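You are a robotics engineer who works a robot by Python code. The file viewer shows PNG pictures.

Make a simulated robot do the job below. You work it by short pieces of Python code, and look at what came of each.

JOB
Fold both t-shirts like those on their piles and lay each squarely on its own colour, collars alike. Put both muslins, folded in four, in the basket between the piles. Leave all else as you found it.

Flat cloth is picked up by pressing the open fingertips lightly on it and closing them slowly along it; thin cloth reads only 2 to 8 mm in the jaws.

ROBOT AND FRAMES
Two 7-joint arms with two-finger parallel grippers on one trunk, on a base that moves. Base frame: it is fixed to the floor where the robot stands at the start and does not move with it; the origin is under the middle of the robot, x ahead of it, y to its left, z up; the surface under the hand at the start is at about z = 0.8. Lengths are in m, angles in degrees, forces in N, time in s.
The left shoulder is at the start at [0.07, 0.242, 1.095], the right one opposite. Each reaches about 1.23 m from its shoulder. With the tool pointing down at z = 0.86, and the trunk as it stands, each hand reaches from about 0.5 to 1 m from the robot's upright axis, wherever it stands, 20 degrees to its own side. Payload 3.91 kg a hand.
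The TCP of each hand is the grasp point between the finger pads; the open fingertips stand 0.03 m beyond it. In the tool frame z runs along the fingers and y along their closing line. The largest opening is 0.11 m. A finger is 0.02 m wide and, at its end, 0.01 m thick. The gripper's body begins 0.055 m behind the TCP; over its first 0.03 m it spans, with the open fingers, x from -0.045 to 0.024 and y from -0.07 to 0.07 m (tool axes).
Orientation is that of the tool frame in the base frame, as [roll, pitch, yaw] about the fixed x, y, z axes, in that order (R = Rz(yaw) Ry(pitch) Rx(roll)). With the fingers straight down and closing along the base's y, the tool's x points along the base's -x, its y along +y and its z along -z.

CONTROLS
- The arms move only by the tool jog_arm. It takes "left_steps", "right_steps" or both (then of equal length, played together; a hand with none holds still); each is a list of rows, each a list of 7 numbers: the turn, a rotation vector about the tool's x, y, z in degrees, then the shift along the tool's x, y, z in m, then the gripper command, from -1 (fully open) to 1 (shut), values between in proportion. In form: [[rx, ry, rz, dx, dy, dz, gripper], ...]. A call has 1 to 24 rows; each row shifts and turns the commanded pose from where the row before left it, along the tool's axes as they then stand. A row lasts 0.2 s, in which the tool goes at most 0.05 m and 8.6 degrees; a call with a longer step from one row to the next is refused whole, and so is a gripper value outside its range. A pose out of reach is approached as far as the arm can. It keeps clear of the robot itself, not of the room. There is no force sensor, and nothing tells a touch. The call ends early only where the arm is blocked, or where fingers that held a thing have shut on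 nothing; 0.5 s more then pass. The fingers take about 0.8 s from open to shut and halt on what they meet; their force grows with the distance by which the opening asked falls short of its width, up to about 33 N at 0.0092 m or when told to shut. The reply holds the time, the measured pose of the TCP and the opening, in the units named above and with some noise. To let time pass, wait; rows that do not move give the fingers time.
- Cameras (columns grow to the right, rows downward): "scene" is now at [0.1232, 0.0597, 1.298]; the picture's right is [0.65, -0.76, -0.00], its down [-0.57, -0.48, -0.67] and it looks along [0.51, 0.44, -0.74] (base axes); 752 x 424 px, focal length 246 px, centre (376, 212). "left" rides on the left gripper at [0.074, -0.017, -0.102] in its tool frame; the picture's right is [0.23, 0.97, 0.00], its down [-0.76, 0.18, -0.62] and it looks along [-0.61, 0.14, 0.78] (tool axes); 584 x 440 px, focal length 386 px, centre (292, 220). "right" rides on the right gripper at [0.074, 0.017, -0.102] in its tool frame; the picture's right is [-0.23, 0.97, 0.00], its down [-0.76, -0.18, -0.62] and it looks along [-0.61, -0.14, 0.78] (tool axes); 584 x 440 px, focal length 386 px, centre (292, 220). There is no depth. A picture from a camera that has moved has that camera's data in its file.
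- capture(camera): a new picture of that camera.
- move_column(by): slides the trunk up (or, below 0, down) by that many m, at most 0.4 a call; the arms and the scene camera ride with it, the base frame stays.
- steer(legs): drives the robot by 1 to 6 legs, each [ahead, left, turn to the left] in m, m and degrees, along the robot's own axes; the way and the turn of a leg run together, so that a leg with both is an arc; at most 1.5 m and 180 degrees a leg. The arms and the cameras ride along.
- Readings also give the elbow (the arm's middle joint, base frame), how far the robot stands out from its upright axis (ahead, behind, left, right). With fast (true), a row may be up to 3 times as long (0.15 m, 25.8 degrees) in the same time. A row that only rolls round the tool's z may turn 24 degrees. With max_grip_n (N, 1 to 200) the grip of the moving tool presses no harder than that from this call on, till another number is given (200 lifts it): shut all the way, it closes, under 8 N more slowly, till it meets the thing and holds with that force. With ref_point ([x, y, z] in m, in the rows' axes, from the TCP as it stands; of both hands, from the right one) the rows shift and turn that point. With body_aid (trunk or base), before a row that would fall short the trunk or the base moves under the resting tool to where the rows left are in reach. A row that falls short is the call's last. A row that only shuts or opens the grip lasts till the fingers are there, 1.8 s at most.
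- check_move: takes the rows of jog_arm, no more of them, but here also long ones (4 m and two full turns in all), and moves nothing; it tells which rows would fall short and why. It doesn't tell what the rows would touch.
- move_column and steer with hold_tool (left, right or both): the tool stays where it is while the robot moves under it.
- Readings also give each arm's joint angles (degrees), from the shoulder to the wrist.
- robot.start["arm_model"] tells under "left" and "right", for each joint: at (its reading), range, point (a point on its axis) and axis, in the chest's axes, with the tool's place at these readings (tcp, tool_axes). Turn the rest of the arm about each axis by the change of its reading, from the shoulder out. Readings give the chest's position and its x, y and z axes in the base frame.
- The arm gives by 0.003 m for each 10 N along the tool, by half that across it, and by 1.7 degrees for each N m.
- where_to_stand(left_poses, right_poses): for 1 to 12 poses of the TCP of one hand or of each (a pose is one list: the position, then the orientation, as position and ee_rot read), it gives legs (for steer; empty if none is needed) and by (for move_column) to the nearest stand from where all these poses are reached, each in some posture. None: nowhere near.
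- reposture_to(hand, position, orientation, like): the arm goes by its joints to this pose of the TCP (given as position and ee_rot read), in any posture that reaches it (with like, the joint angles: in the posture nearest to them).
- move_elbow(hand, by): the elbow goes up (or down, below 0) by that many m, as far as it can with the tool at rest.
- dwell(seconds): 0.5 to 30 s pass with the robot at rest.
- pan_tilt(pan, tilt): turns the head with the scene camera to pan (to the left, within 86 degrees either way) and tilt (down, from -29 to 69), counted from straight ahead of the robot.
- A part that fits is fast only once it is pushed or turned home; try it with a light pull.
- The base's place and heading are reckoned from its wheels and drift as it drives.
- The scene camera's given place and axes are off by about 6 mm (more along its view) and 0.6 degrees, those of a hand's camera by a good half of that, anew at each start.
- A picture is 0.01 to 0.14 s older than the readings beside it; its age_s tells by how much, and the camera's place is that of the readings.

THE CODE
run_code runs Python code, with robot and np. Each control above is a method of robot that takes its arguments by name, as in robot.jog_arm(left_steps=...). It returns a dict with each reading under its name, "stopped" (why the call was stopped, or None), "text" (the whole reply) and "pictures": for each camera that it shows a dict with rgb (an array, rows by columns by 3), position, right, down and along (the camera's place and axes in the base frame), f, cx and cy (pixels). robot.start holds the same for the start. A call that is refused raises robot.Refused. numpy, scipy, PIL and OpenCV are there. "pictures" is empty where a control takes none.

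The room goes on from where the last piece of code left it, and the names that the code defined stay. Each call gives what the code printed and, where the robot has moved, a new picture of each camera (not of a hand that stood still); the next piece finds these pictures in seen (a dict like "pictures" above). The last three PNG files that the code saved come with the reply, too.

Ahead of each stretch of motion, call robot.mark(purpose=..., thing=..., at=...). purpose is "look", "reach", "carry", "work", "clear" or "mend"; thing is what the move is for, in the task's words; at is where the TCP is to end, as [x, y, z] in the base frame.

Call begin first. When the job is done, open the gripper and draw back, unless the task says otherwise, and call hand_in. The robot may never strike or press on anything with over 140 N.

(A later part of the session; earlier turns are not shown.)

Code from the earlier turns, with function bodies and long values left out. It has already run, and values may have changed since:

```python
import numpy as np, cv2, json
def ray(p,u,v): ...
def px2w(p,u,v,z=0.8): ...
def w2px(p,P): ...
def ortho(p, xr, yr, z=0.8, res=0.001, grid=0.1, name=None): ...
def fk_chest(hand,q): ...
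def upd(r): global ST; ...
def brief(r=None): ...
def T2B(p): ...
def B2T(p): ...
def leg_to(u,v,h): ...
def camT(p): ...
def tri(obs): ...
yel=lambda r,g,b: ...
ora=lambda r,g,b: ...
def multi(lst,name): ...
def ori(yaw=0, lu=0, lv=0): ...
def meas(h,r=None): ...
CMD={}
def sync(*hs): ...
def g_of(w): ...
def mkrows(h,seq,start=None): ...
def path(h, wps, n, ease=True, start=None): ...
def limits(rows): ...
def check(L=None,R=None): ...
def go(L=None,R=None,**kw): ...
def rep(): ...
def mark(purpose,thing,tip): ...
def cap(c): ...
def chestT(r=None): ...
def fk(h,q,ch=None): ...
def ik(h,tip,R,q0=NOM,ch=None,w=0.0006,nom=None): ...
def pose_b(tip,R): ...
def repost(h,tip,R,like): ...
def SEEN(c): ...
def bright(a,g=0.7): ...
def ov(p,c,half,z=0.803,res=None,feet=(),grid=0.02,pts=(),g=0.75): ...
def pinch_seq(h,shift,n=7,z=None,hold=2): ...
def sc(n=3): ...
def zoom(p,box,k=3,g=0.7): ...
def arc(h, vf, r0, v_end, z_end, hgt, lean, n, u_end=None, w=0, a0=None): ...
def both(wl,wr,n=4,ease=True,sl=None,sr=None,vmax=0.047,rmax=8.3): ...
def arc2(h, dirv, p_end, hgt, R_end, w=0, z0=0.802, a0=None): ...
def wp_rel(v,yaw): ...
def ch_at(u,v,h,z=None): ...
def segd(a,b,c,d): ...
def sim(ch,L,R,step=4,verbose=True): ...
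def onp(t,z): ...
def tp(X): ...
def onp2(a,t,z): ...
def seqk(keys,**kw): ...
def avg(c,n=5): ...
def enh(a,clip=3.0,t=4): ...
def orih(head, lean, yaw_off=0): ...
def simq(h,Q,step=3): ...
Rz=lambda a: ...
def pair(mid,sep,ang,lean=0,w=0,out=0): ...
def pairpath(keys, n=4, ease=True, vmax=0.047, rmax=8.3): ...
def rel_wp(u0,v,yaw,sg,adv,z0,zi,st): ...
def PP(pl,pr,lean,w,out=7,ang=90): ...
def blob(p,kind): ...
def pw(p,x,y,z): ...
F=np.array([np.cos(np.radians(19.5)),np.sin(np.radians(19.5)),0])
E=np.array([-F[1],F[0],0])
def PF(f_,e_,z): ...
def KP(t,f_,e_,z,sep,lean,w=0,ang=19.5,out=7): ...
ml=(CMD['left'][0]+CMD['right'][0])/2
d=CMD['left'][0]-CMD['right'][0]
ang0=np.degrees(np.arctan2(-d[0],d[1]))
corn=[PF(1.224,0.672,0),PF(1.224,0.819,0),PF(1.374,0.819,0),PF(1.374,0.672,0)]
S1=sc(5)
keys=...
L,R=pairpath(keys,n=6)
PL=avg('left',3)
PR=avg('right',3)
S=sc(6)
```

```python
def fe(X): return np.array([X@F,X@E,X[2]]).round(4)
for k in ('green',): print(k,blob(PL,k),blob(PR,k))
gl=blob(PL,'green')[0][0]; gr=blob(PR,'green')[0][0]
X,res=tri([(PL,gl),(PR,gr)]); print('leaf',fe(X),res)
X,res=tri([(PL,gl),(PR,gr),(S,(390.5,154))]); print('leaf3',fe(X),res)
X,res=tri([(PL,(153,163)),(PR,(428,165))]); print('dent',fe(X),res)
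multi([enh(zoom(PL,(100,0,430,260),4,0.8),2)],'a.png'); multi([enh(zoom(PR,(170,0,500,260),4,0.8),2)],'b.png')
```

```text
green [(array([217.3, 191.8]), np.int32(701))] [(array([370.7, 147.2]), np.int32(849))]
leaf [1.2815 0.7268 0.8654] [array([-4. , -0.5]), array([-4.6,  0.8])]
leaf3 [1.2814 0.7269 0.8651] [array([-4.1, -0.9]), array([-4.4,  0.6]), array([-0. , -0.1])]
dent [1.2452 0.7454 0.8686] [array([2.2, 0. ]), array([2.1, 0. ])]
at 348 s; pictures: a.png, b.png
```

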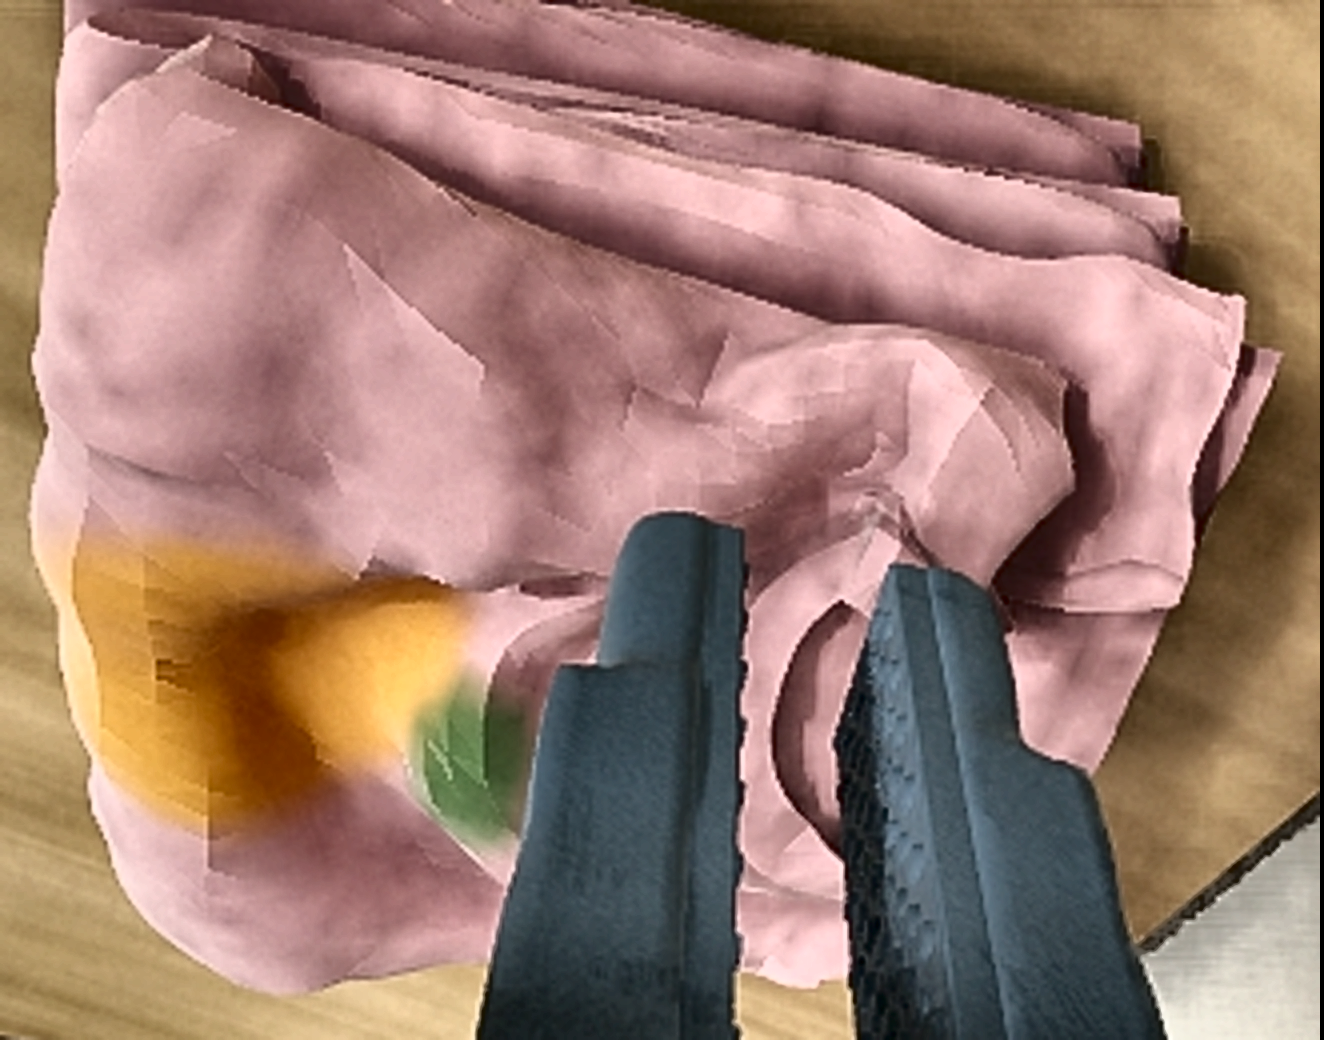

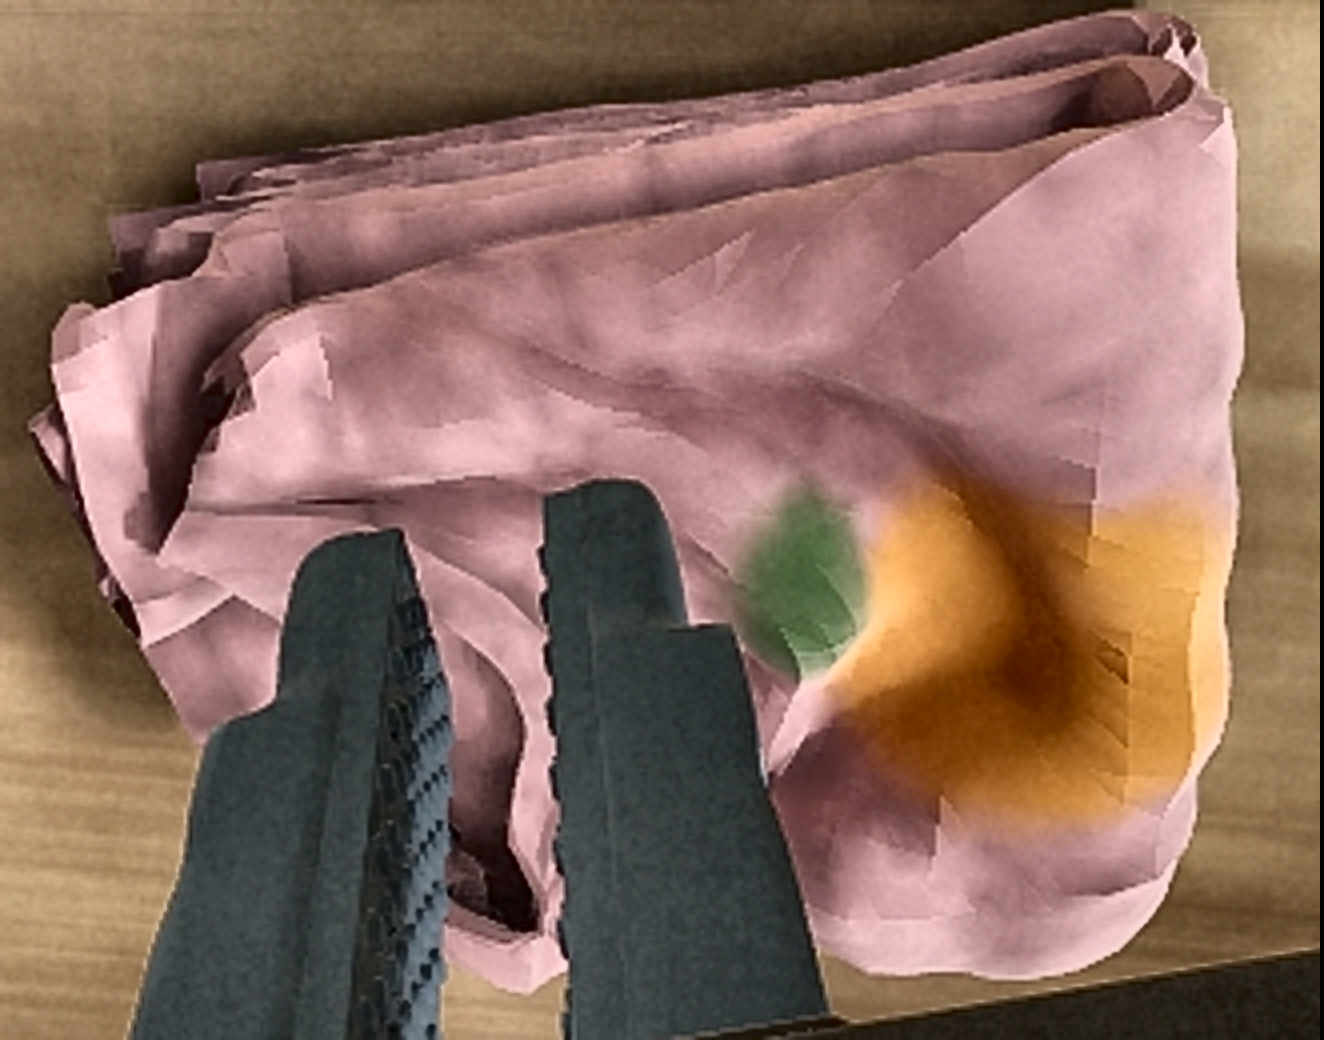

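```python
sync()
ml=(CMD['left'][0]+CMD['right'][0])/2
keys=[KP(0,ml@F,ml@E,ml[2],0.14,-3,0.012),KP(0.6,1.303,0.745,0.885,0.082,0,0.014,out=16),KP(1,1.303,0.745,0.847,0.072,0,0.014,out=18)]
L,R=pairpath(keys,n=7)
print(sim(chestT(),L,R,step=3,verbose=False)[:2])
keys2=[KP(0,1.303,0.745,0.847,0.072,0,0.014,out=18),KP(1,1.303,0.745,0.847,0.116,0,0.10,out=18)]
L2,R2=pairpath(keys2,n=8)
mark('work','pink t-shirt: smooth it flat on the pile',L[-1][0])
if check(L+L2,R+R2): go(L,R)
PL=avg('left',2); PR=avg('right',2); S=sc(4)
multi([bright(PL['rgb'],0.7),bright(PR['rgb'],0.7)],'b.png'); multi([zoom(S,(345,120,430,190),10)],'c.png')
```

```text
(np.float64(0.193), np.float64(0.0))
left 15 rows, max step [0.021 3.127]
right 15 rows, max step [0.021 3.127]
every row is in reach
left tip [0.9681 1.1714 0.8525] err mm [0.5 0.2 5.5] rot err [-0.1  0.1 -0. ] w 0.0121 q [76.9, 23.9, -99.8, 75.3, 90.9, -56.3, -30.4]
right tip [0.9922 1.104  0.8508] err mm [0.7 0.7 3.8] rot err [ 0.1 -0.1  0.4] w 0.0133 q [80.9, 25.8, -106.6, 70.6, 105.6, -57.8, -61.9]
t 350.0 chest [-0.0776, 1.0268, 1.3464]
at 350 s; pictures: scene, right, left, b.png, c.png
```

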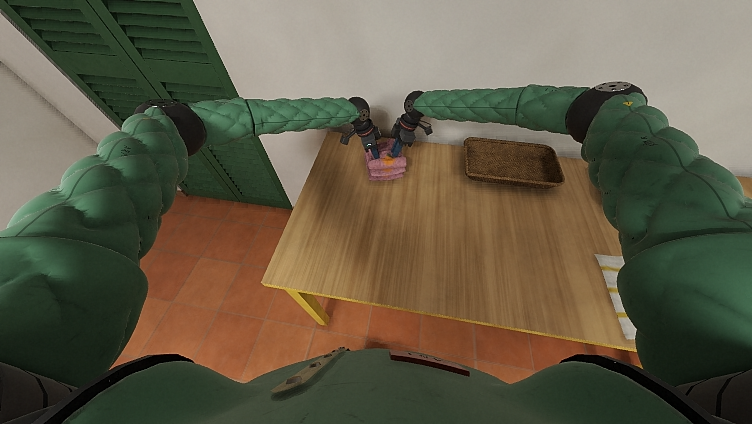

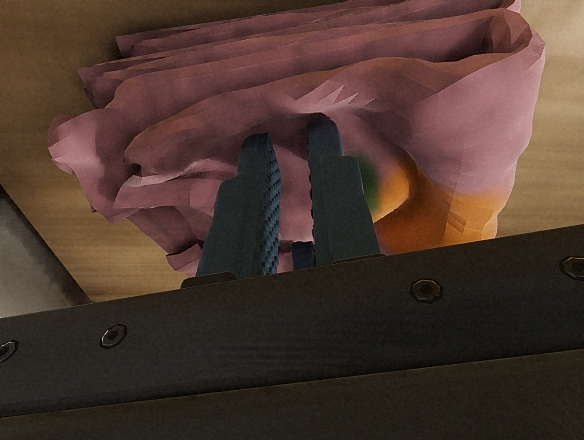

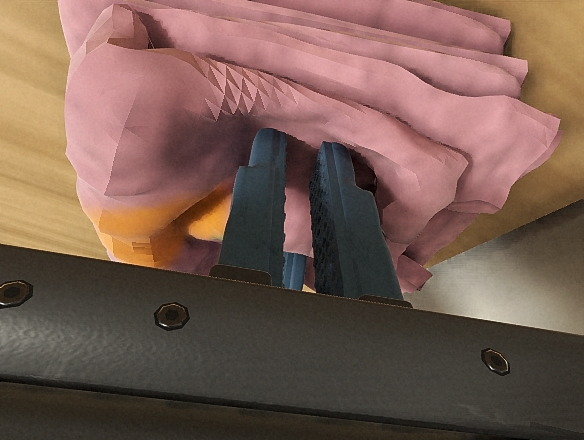

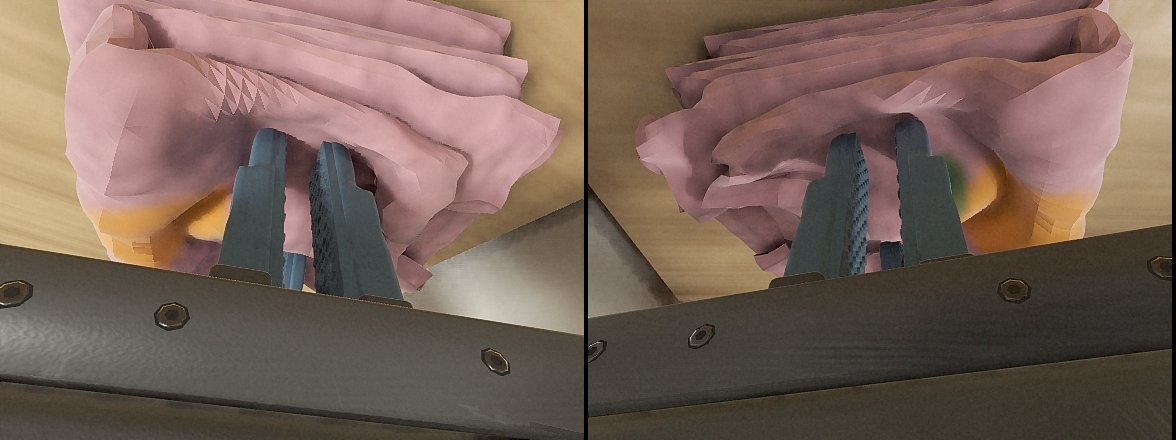

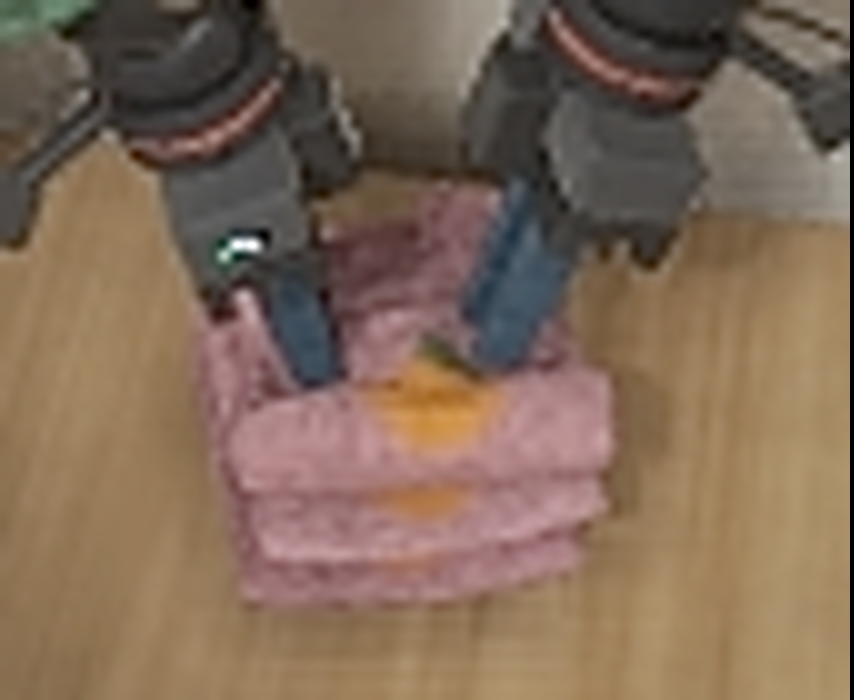

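```python
keys2=[KP(0,1.303,0.745,0.847,0.072,0,0.014,out=18),KP(0.15,1.303,0.745,0.8505,0.074,0,0.018,out=18),KP(1,1.303,0.745,0.8515,0.108,0,0.095,out=15)]
L,R=pairpath(keys2,n=9,ease=False)
L+=[L[-1]]; R+=[R[-1]]
go(L,R)
PL1=avg('left',2); PR1=avg('right',2)
keys=[KP(0,1.303,0.745,0.8515,0.108,0,0.095,out=15),KP(0.5,1.303,0.745,0.895,0.12,0,0.095,out=12),KP(1,1.305,0.745,0.935,0.14,-2,0.095,out=7)]
L,R=pairpath(keys,n=5)
mark('clear','pink t-shirt on its pile',L[-1][0]); go(L,R)
PL=avg('left',3); PR=avg('right',3); S=sc(6)
multi([bright(PL1['rgb'],0.7),bright(PR1['rgb'],0.7)],'a.png')
multi([zoom(PL,(80,0,480,280),2),zoom(PR,(104,0,504,280),2)],'b.png'); multi([zoom(S,(345,120,430,190),10)],'c.png')
gl=blob(PL,'green')[0][0]; gr=blob(PR,'green')[0][0]
X,res=tri([(PL,gl),(PR,gr)]); print('leaf',fe(X),res)
```

```text
left tip [0.9628 1.1865 0.8531] err mm [ 1.2 -1.6  1.6] rot err [-0.4 -0.1  0. ] w 0.0948 q [78.4, 24.7, -101.4, 76.7, 90.3, -57.8, -29.0]
right tip [0.9974 1.0874 0.852 ] err mm [-0.2  1.1  0.5] rot err [0.  0.2 0.2] w 0.0952 q [82.7, 26.3, -108.8, 71.6, 104.4, -58.5, -60.2]
t 352.5 chest [-0.0747, 1.0275, 1.3444]
left tip [0.9588 1.2037 0.9344] err mm [ 0.7 -0.2 -0.6] rot err [-0.4 -0.   0. ] w 0.0952 q [85.7, 25.4, -103.4, 81.4, 89.0, -66.5, -23.5]
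right tip [1.0045 1.0719 0.9343] err mm [-0.4 -0.  -0.7] rot err [-0.  -0.2  0.5] w 0.0955 q [90.8, 27.6, -111.9, 78.0, 99.4, -62.7, -52.8]
t 354.6 chest [-0.0742, 1.0278, 1.3447]
leaf [1.2816 0.7254 0.8644] [array([-3.9, -0.6]), array([-4.3,  0.8])]
at 355 s; pictures: scene, right, left, a.png, b.png, c.png
```

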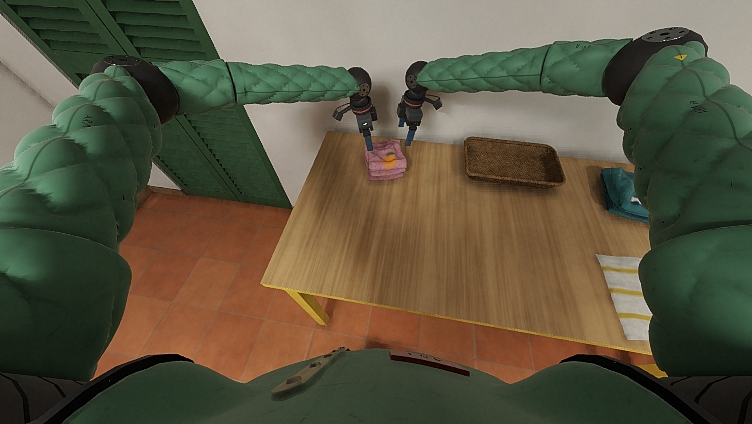

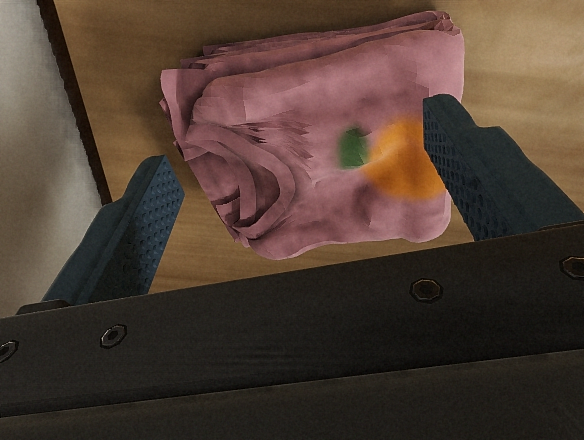

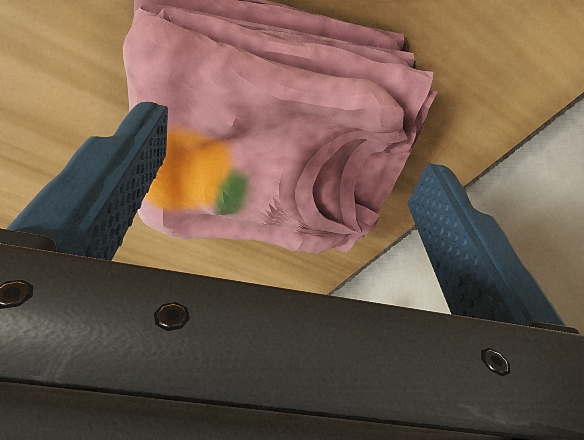

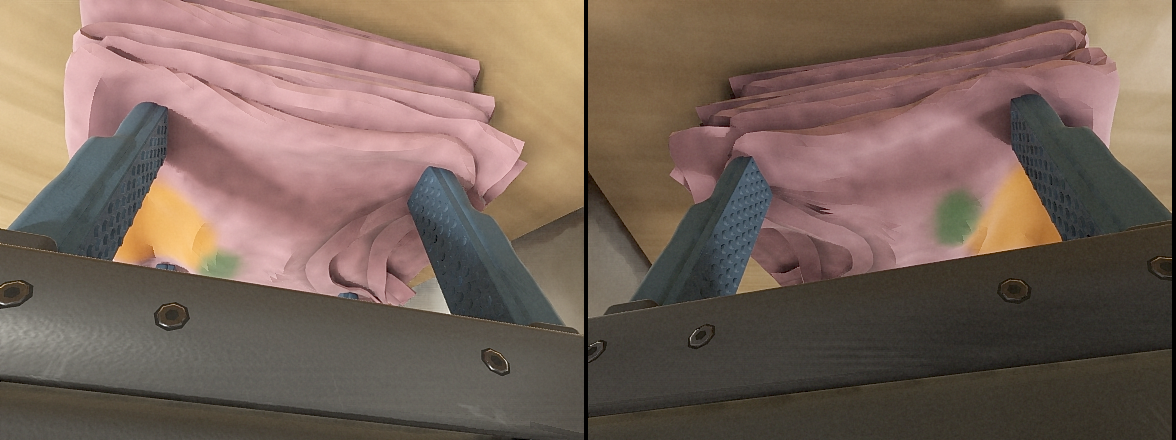

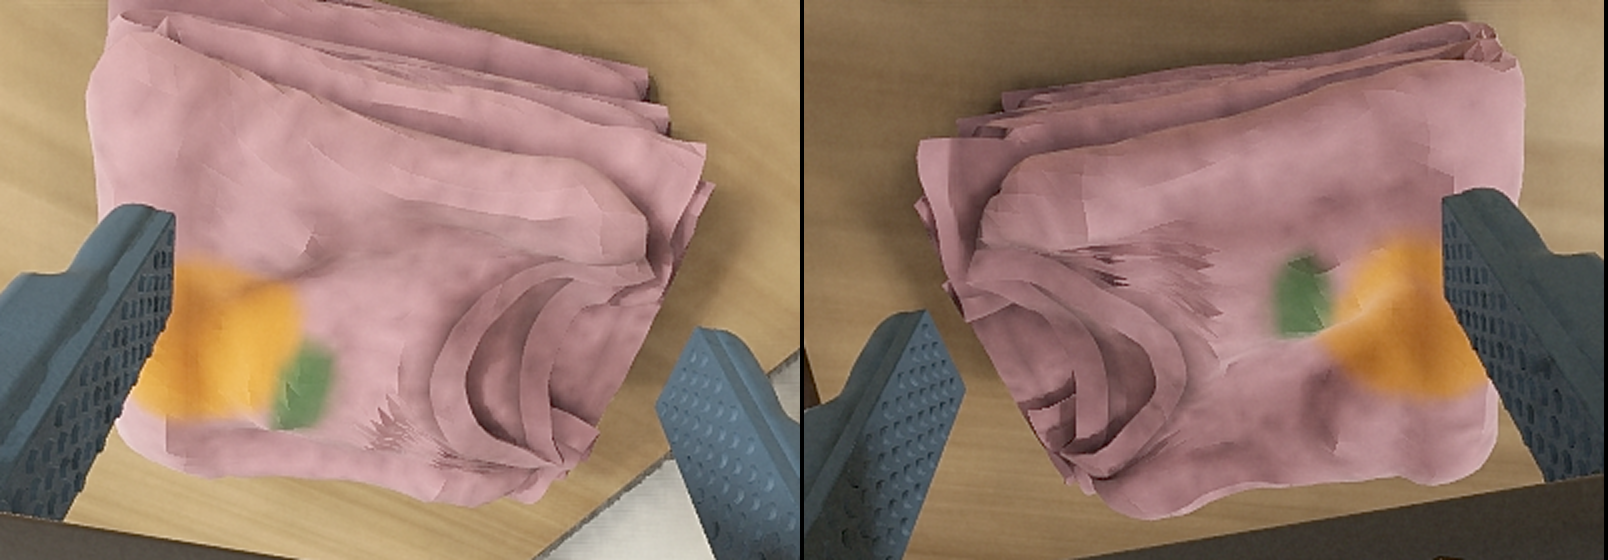

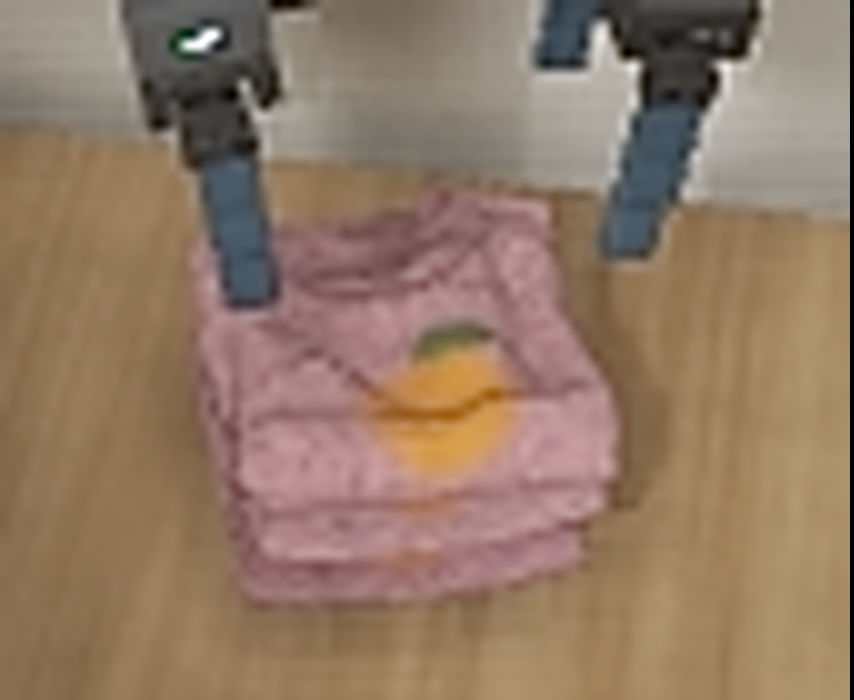

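```python
q0={h:np.array(ST[h+'_joint angles']) for h in ('left','right')}
def reach(ch,Q,q0=q0):
    out=[]
    for hh,q in zip(('left','right'),Q):
        qq,e_,er=ik(hh,q[0],q[1],q0=q0[hh],nom=q0[hh],ch=ch); out.append(f"{hh} e={e_:.3f} r={er:.1f} {qq.round().astype(int)}")
    return ' | '.join(out)
for bu,bv in [(0.0,0.03),(-0.05,0.03)]:
    ch=ch_at(bu,bv,0); print(bu,bv)
    print(' near',reach(ch,pair([0.455,0.005,0.803],0.23,0,-17,0,0)))
    print(' far ',reach(ch,pair([0.67,0.005,0.81],0.23,0,40,0,0)))
for bu,bv,bh in [(0.0,0.42,0),(0.0,0.42,8),(0.02,0.45,0),(-0.02,0.42,8)]:
    ch=ch_at(bu,bv,bh); print(bu,bv,bh)
    print(' near',reach(ch,pair([0.445,0.285,0.803],0.23,0,-17,0,0)))
    print(' f2a ',reach(ch,pair([0.615,0.18,0.803],0.10,90,-17,0,10)))
    print(' f2b ',reach(ch,pair([0.615,0.39,0.81],0.10,90,30,0,10)))
    for vv in (0.575,0.71):
        print(' bk',vv,reach(ch,pair([1.065,vv,0.93],0.10,0,-15,0,10)))
        print(' bk',vv,reach(ch,pair([0.97,vv,0.815],0.10,0,-20,0,10)))
```

```text
0.0 0.03
 near left e=0.000 r=0.0 [  77   35 -126  134   33  -76   25] | right e=0.000 r=0.0 [  81   40 -131  136   31  -71   24]
 far  left e=0.000 r=0.0 [  75   28 -107   83  112  -88  -38] | right e=0.000 r=0.0 [  81   29 -117   84  118  -83  -43]
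-0.05 0.03
 near left e=0.000 r=0.0 [  78   36 -123  130   37  -72   20] | right e=0.000 r=0.0 [  82   41 -129  131   35  -68   19]
 far  left e=0.000 r=0.0 [  75   24 -106   74  113  -91  -43] | right e=0.000 r=0.0 [  80   26 -116   76  119  -87  -48]
0.0 0.42 0
 near left e=0.000 r=0.0 [  79   19 -126  129   40  -78   35] | right e=0.000 r=0.0 [  78   59 -129  138   26  -67   10]
 f2a  left e=0.000 r=0.0 [  82   -8 -119   92   75  -82  106] | right e=0.000 r=0.0 [  83   51 -117  103   99  -52 -136]
 f2b  left e=0.000 r=0.0 [  65   39 -104  120   46  -46   93] | right e=0.000 r=0.0 [  89   10 -128   92   93  -83  -99]
 bk 0.575 left e=0.000 r=0.0 [ 82  27 -99  57  92 -58 -60] | right e=0.000 r=0.0 [  85    1 -109   41   99  -55  -49]
 bk 0.575 left e=0.000 r=0.0 [  77   34 -105   74   77  -45  -43] | right e=0.000 r=0.0 [  82    7 -116   62   80  -44  -25]
 bk 0.71 left e=0.000 r=0.0 [ 81  34 -97  54  96 -58 -71] | right e=0.005 r=0.6 [  79  -21 -106    9  102  -60  -60]
 bk 0.71 left e=0.000 r=0.0 [  76   43 -103   72   84  -43  -57] | right e=0.000 r=0.0 [  79   -7 -116   47   85  -46  -27]
0.0 0.42 8
 near left e=0.000 r=0.0 [  79   12 -124  126   42  -77   30] | right e=0.000 r=0.0 [  76   68 -131  141   22  -67   13]
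 f2a  left e=0.000 r=0.0 [  81  -16 -119   87   75  -82  102] | right e=0.000 r=0.0 [  83   61 -119  107   97  -50 -134]
 f2b  left e=0.000 r=0.0 [  65   31 -104  116   50  -46   88] | right e=0.000 r=0.0 [  90   19 -129   97   93  -82  -96]
 bk 0.575 left e=0.000 r=0.0 [ 81  14 -98  47  93 -59 -66] | right e=0.000 r=0.0 [  87   14 -111   53   96  -54  -42]
 bk 0.575 left e=0.000 r=0.0 [  76   23 -104   67   79  -46  -48] | right e=0.000 r=0.0 [  83   18 -117   70   76  -43  -19]
 bk 0.71 left e=0.000 r=0.0 [ 81  21 -96  44  97 -60 -76] | right e=0.000 r=0.0 [  84   -2 -109   35   99  -56  -45]
 bk 0.71 left e=0.000 r=0.0 [  75   31 -101   65   86  -45  -62] | right e=0.000 r=0.0 [  82    5 -117   57   81  -45  -19]
0.02 0.45 0
 near left e=0.000 r=0.0 [  79   14 -126  129   41  -79   39] | right e=0.000 r=0.0 [  76   64 -129  139   24  -65    7]
 f2a  left e=0.000 r=0.0 [  81  -12 -119   90   76  -82  107] | right e=0.000 r=0.0 [  83   54 -118  105   98  -52 -137]
 f2b  left e=0.000 r=0.0 [  64   36 -104  121   42  -48   98] | right e=0.000 r=0.0 [  90   13 -129   96   92  -82  -98]
 bk 0.575 left e=0.000 r=0.0 [  83   27 -100   62   90  -57  -55] | right e=0.000 r=0.0 [  86    6 -110   51   96  -54  -45]
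 bk 0.575 left e=0.000 r=0.0 [  77   34 -106   77   74  -45  -38] | right e=0.000 r=0.0 [  83   11 -116   68   77  -44  -22]
 bk 0.71 left e=0.000 r=0.0 [ 82  35 -99  60  94 -57 -66] | right e=0.000 r=0.0 [  83   -9 -109   33   99  -57  -47]
 bk 0.71 left e=0.000 r=0.0 [  76   43 -104   76   80  -43  -51] | right e=0.000 r=0.0 [  81   -2 -117   56   81  -45  -22]
-0.02 0.42 8
 near left e=0.000 r=0.0 [  79   13 -124  124   43  -75   28] | right e=0.000 r=0.0 [  76   68 -130  139   24  -65   11]
 f2a  left e=0.000 r=0.0 [  81  -16 -119   85   75  -82  100] | right e=0.000 r=0.0 [  83   60 -119  104   99  -51 -136]
 f2b  left e=0.000 r=0.0 [  66   30 -104  114   52  -45   85] | right e=0.000 r=0.0 [  90   19 -129   94   93  -82  -98]
 bk 0.575 left e=0.000 r=0.0 [ 81  11 -97  40  95 -60 -70] | right e=0.000 r=0.0 [  86   12 -110   47   98  -54  -46]
 bk 0.575 left e=0.000 r=0.0 [  76   21 -103   63   82  -46  -52] | right e=0.000 r=0.0 [  83   17 -117   66   79  -43  -23]
 bk 0.71 left e=0.000 r=0.0 [ 80  17 -95  36  98 -61 -81] | right e=0.000 r=0.0 [  82   -6 -108   25  101  -58  -51]
 bk 0.71 left e=0.000 r=0.0 [  75   29 -100   61   87  -46  -65] | right e=0.000 r=0.0 [  81    3 -116   52   84  -45  -24]
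at 355 s; pictures: none, as the robot has not moved
```

```python
sync()
def base_T():
    x,y,hd=ST['robot x, y, heading']; p=B2T([x,y,0]); return p[0],p[1],hd-9.7
bu,bv,bh=base_T(); print(bu,bv,bh)
def rel2T(du,dv):
    a=np.radians(bh); return bu+du*np.cos(a)-dv*np.sin(a), bv+du*np.sin(a)+dv*np.cos(a)
ml=(CMD['left'][0]+CMD['right'][0])/2; tu,tv=rel2T(0.485,-0.025)
keys=[(0,*ml,0.14,19.5,-2,0.095,7),(0.3,ml[0]-0.12,ml[1]-0.025,0.95,0.16,17,-4,0.07,5),(1,tu,tv,0.92,0.225,bh,-10,0.032,0)]
L,R=pairpath(keys,n=8)
print(len(L),sim(chestT(),L,R,step=3,verbose=False))
mark('reach','green muslin, near corners',[0.45,0.12,0.803])
if check(L,R) and go(L,R):
    leg=leg_to(-0.02,0.03,0); print(leg)
    r=upd(robot.steer(legs=[leg])); print(r['stopped']); sync(); rep(); print(base_T())
PL=avg('left',3); PR=avg('right',3); S=sc(5)
multi([ov(PL,(0.55,0.05),0.2,z=0.802),ov(PR,(0.55,-0.03),0.2,z=0.802)],'a.png')
multi([ov(S,(0.6,0.14),(0.25,0.36),z=0.802,res=0.0006)],'c.png')
```

```text
0.08293520261521595 1.0252843079688545 9.8
15 (np.float64(0.193), np.float64(0.0), {'left': array([  88.2033,   39.2521, -119.1487,  137.5076,   55.3141,  -73.5096,   16.1772]), 'right': array([  95.3444,   40.709 , -127.3943,  138.6248,   55.0938,  -67.8271,   15.9637])})
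left 15 rows, max step [0.043 1.446]
right 15 rows, max step [0.045 1.527]
every row is in reach
left tip [0.5459 1.1938 0.9191] err mm [-0.  -0.2 -0.9] rot err [ 0.3  0.2 -0.1] w 0.032 q [86.4, 39.3, -117.1, 137.6, 55.4, -75.7, 15.7]
right tip [0.584  0.974  0.9212] err mm [-0.3  1.7  1.2] rot err [0.1 0.3 0.1] w 0.0331 q [93.2, 42.5, -124.9, 139.0, 55.0, -69.4, 14.4]
t 358.5 chest [-0.0787, 1.0264, 1.3456]
[-0.18780197082287992, -0.9840535307301886, -9.8]
None
left tip [0.4581 0.1336 0.919 ] err mm [0. 0. 0.] rot err [0. 0. 0.] w 0.032 q [86.4, 39.3, -117.1, 137.6, 55.4, -75.7, 15.6]
right tip [ 0.4556 -0.0896  0.9211] err mm [0. 0. 0.] rot err [0. 0. 0.] w 0.0331 q [93.2, 42.4, -124.8, 139.0, 55.0, -69.4, 14.3]
t 364.4 chest [-0.0239, 0.0457, 1.3457]
(np.float64(-0.028136664657334498), np.float64(0.04965055993602392), -0.8999999999999986)
at 364 s; pictures: scene, right, left, a.png, c.png
```

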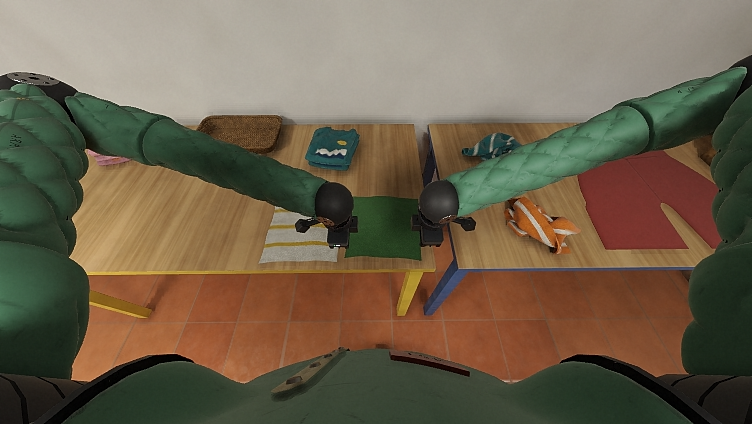

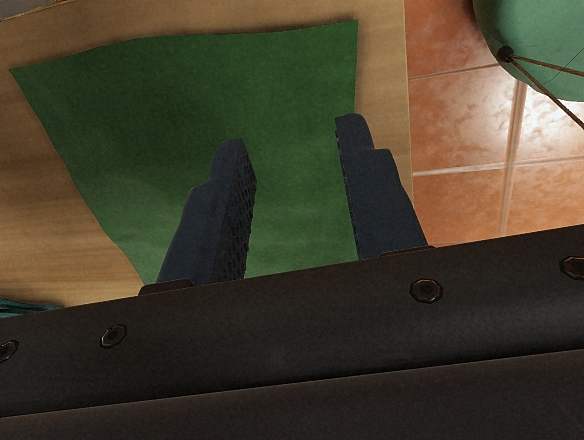

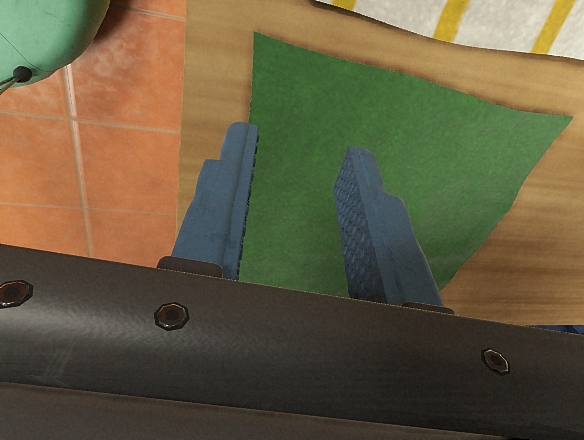

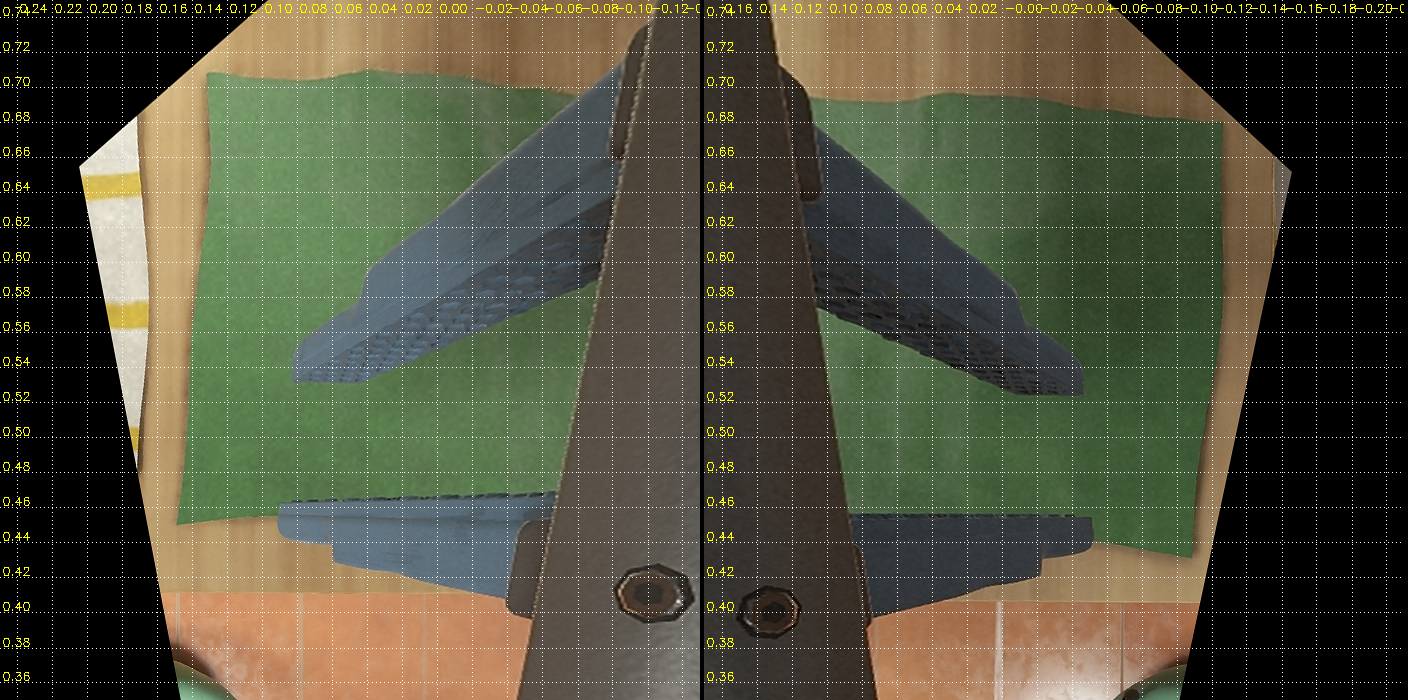

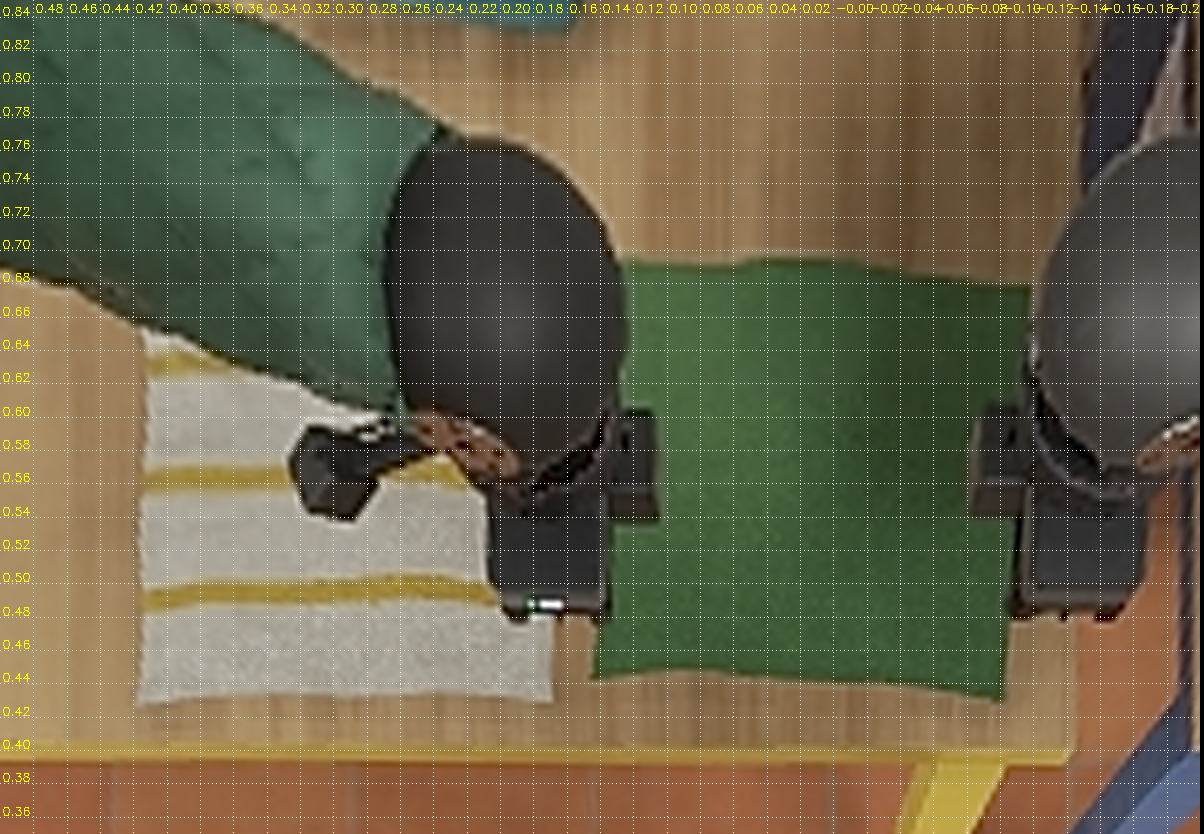

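```python
W0=0.029
gl=np.array([0.458,0.153,0.836]); gr=np.array([0.443,-0.073,0.836]); AG=-3.7
a,b=PP(gl,gr,-10,W0,out=0,ang=AG)
L,R=both([(1,*a)],[(1,*b)],n=4)
if check(L,R): go(L,R)
PL=avg('left',3); PR=avg('right',3)
multi([ov(PL,gl[:2]+[0.01,-0.01],0.05,z=0.8015,feet=[(*CMD['left'],W0)],grid=0.01),ov(PR,gr[:2]+[0.01,0.01],0.05,z=0.8015,feet=[(*CMD['right'],W0)],grid=0.01)],'a.png')
```

```text
left 4 rows, max step [0.029 1.02 ]
right 4 rows, max step [0.03  1.089]
every row is in reach
left tip [0.4587 0.1519 0.8366] err mm [ 0.7 -1.1  0.6] rot err [-0.1  0.   0.2] w 0.0289 q [80.8, 40.3, -121.8, 132.9, 46.3, -70.6, 12.3]
right tip [ 0.4436 -0.0743  0.8359] err mm [ 0.6 -1.3 -0.1] rot err [0.2 0.2 0.1] w 0.03 q [84.3, 38.5, -126.7, 134.0, 45.9, -69.1, 21.2]
t 366.4 chest [-0.024, 0.0453, 1.345]
at 366 s; pictures: scene, right, left, a.png
```

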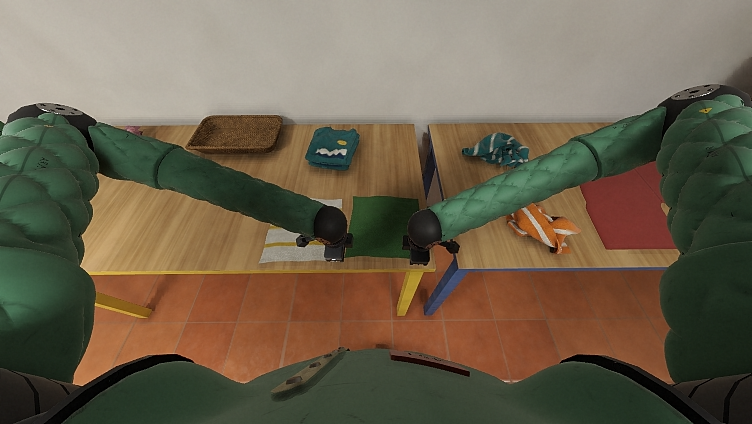

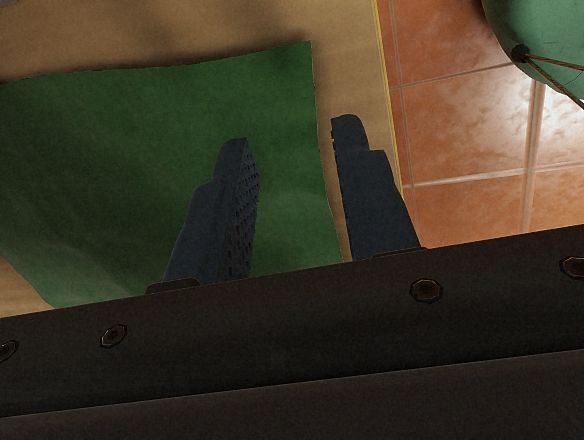

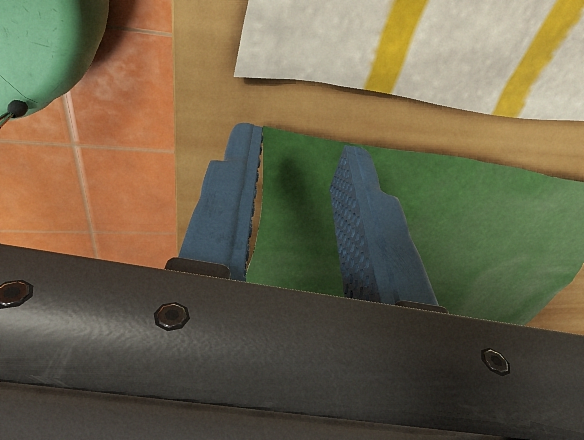

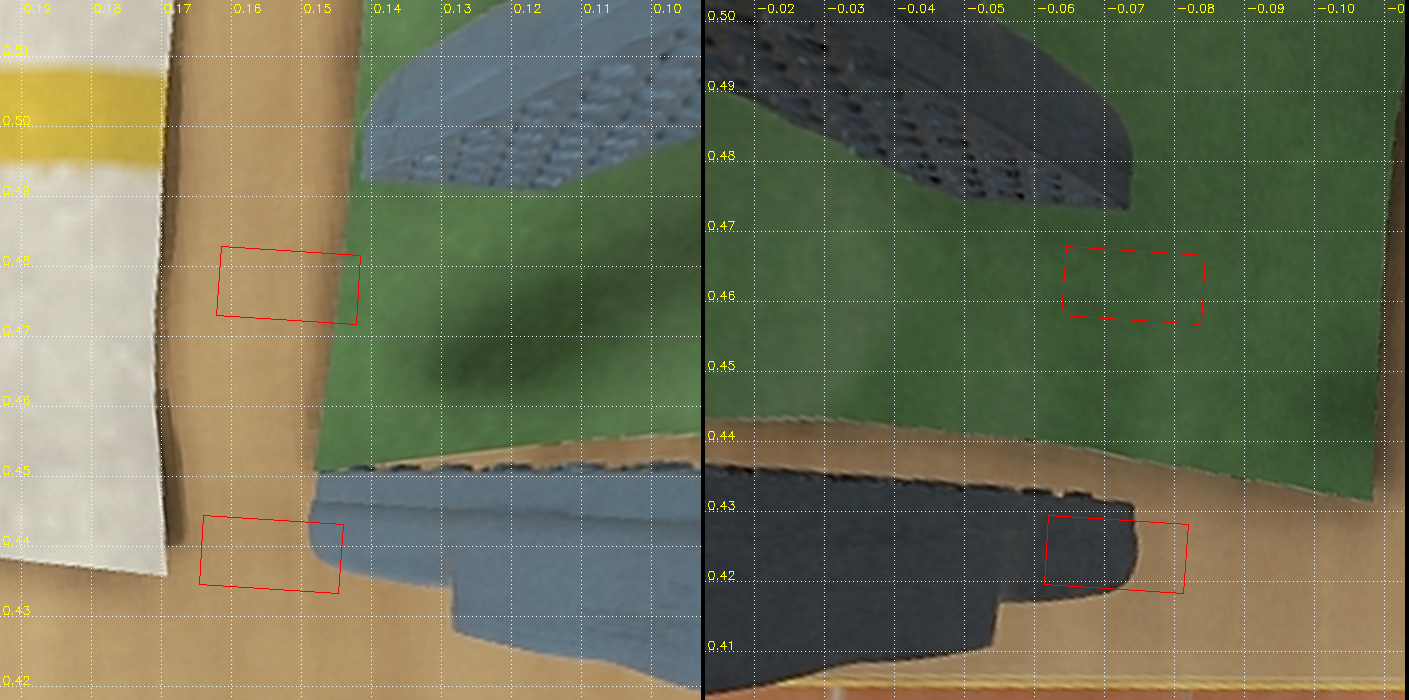

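```python
def grip2(pl,pr,ang,sgn,w0,out=0,nd=4,wend=0.002,press=0.0017,l0=10,l1=18,n=7):
    # edge grip with both hands; sgn=-1: outer fingers at the back (wrists lean back), +1: at the front
    fw=np.array([np.cos(np.radians(ang)),np.sin(np.radians(ang)),0]); zo=0.01*np.sin(np.radians(out))
    def pose(k):
        lean=l0+(l1-l0)*k; w=w0*(1-k); we=max(w,wend)
        z=0.8015-press+zo+(we/2)*np.sin(np.radians(lean))+0.0006*k
        sh=-sgn*fw*((w0-we)/2-0.002*k)
        return PP(np.r_[pl[:2],z]+sh,np.r_[pr[:2],z]+sh,sgn*lean,w,out=out,ang=ang)
    a,b=pose(0); up=np.array([0,0,0.012])
    L,R=both([(0.6,a[0]+up,a[1],a[2]),(1,*a)],[(0.6,b[0]+up,b[1],b[2]),(1,*b)],n=nd)
    L+=[L[-1]]; R+=[R[-1]]
    for i in range(1,n+1):
        a,b=pose(i/n); L.append(a); R.append(b)
    return L+[L[-1]]*2,R+[R[-1]]*2
sync()
gl=np.array([0.4615,0.135,0]); gr=np.array([0.4425,-0.094,0]); AG=-4
L,R=grip2(gl,gr,AG,-1,W0,nd=5)
mark('reach','green muslin, near corners',L[-1][0])
if check(L,R):
    go(L,R)
    fw=np.array([np.cos(np.radians(AG)),np.sin(np.radians(AG)),0])
    mark('work','green muslin: first fold, near edge onto far edge',[0.68,0.12,0.81])
    a,b=PP(CMD['left'][0]+fw*0.005+[0,0,0.03],CMD['right'][0]+fw*0.005+[0,0,0.03],-15,0,out=0,ang=AG)
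    L,R=both([(1,*a)],[(1,*b)],n=3); go(L,R)
PL=avg('left',3); PR=avg('right',3); S=sc(3)
multi([bright(PL['rgb'],0.6),bright(PR['rgb'],0.6)],'b.png')
```

```text
left 15 rows, max step [0.012 1.143]
right 15 rows, max step [0.013 1.143]
every row is in reach
left tip [0.4721 0.134  0.8032] err mm [-0.9 -0.2  2.4] rot err [ 0.1  0.1 -0.1] w 0.0 q [76.3, 37.4, -122.6, 130.3, 34.1, -72.8, 16.6]
right tip [ 0.4537 -0.0947  0.8029] err mm [-0.3  0.1  2.2] rot err [-0.  -0.4 -0.2] w 0.0 q [77.4, 41.3, -125.7, 132.9, 31.5, -73.3, 22.8]
t 369.5 chest [-0.0258, 0.0449, 1.346]
left tip [0.4774 0.1338 0.8306] err mm [-0.6 -0.  -0.1] rot err [ 0.1 -0.2 -0. ] w 0.0 q [79.6, 37.9, -121.7, 131.5, 40.5, -72.1, 14.7]
right tip [ 0.4581 -0.0956  0.8314] err mm [-0.9 -0.5  0.7] rot err [-0.1 -0.4 -0.2] w 0.0 q [80.8, 42.1, -124.7, 134.3, 38.2, -72.4, 20.5]
t 370.5 chest [-0.0244, 0.045, 1.3462]
at 371 s; pictures: scene, right, left, b.png
```

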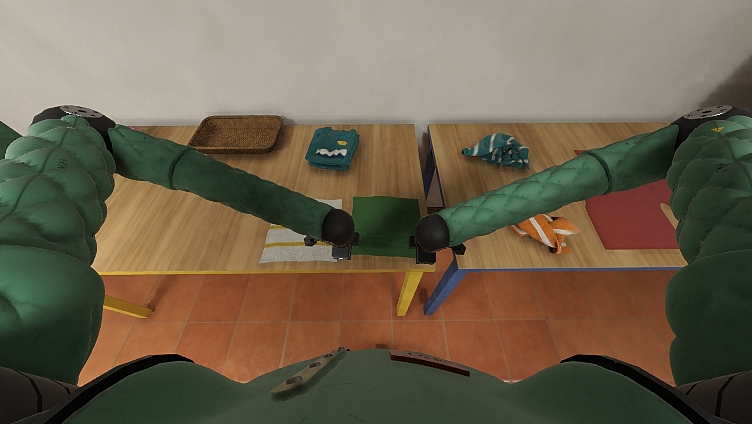

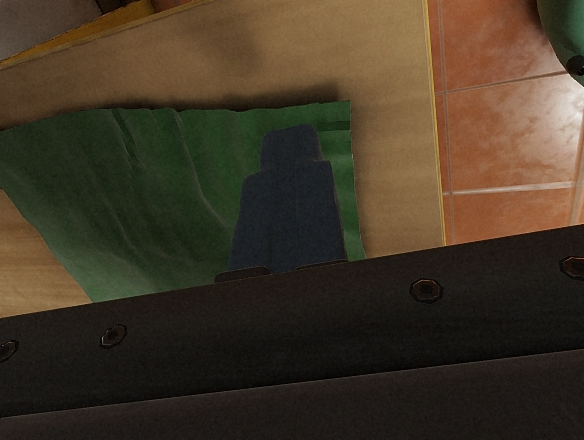

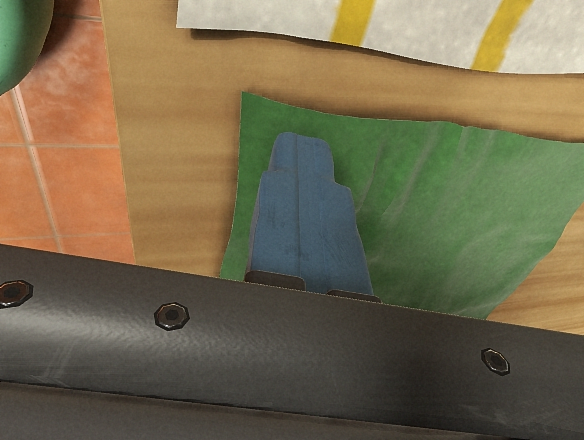

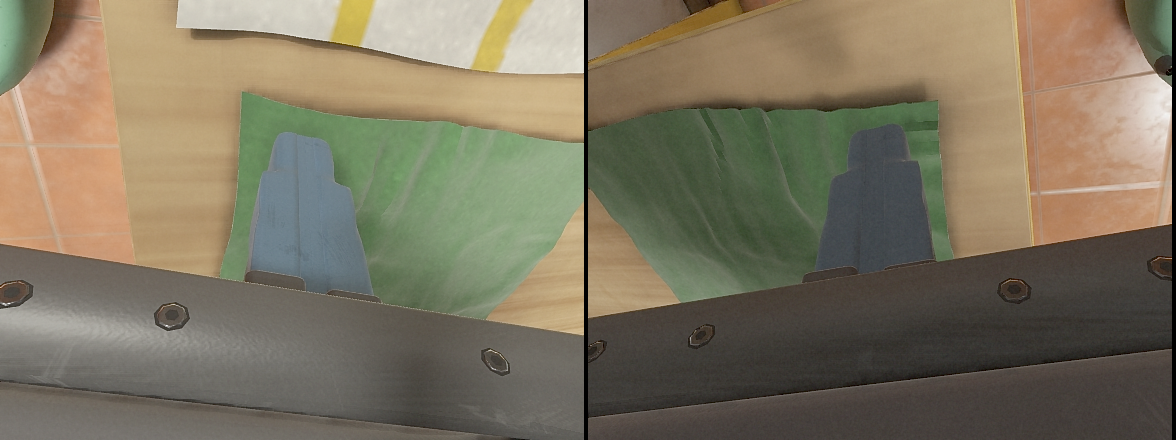

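```python
def gmask(p):
    hsv=cv2.cvtColor(cv2.GaussianBlur(p['rgb'],(3,3),0),cv2.COLOR_RGB2HSV).astype(int)
    return (hsv[...,0]>35)&(hsv[...,0]<80)&(hsv[...,1]>40)
print('NL',pw(PL,244,92,0.802).round(4),'edge',pw(PL,241,125,0.802).round(4),pw(PL,236,190,0.802).round(4),'side',pw(PL,300,109,0.802).round(4))
print('NR',pw(PR,350,100,0.802).round(4),'edge',pw(PR,351,135,0.802).round(4),pw(PR,355,190,0.802).round(4),'side',pw(PR,280,107,0.802).round(4))
multi([ov(PL,(0.53,0.09),0.1,z=0.8015),ov(PR,(0.51,-0.05),0.1,z=0.8015)],'a.png')
multi([enh(ov(S,(0.56,0.02),0.18,z=0.802),2)],'c.png')
print('scene far',pw(S,353.5,197,0.802).round(4),pw(S,418,199.5,0.802).round(4))
```

```text
NL [0.4613 0.1482 0.802 ] edge [0.4613 0.1335 0.802 ] [0.4615 0.0989 0.802 ] side [0.4865 0.1419 0.802 ]
NR [ 0.4372 -0.1047  0.802 ] edge [ 0.4401 -0.089   0.802 ] [ 0.4442 -0.0597  0.802 ] side [ 0.4679 -0.1074  0.802 ]
scene far [0.6902 0.1238 0.802 ] [ 0.6745 -0.1205  0.802 ]
at 371 s; pictures: a.png, c.png
```

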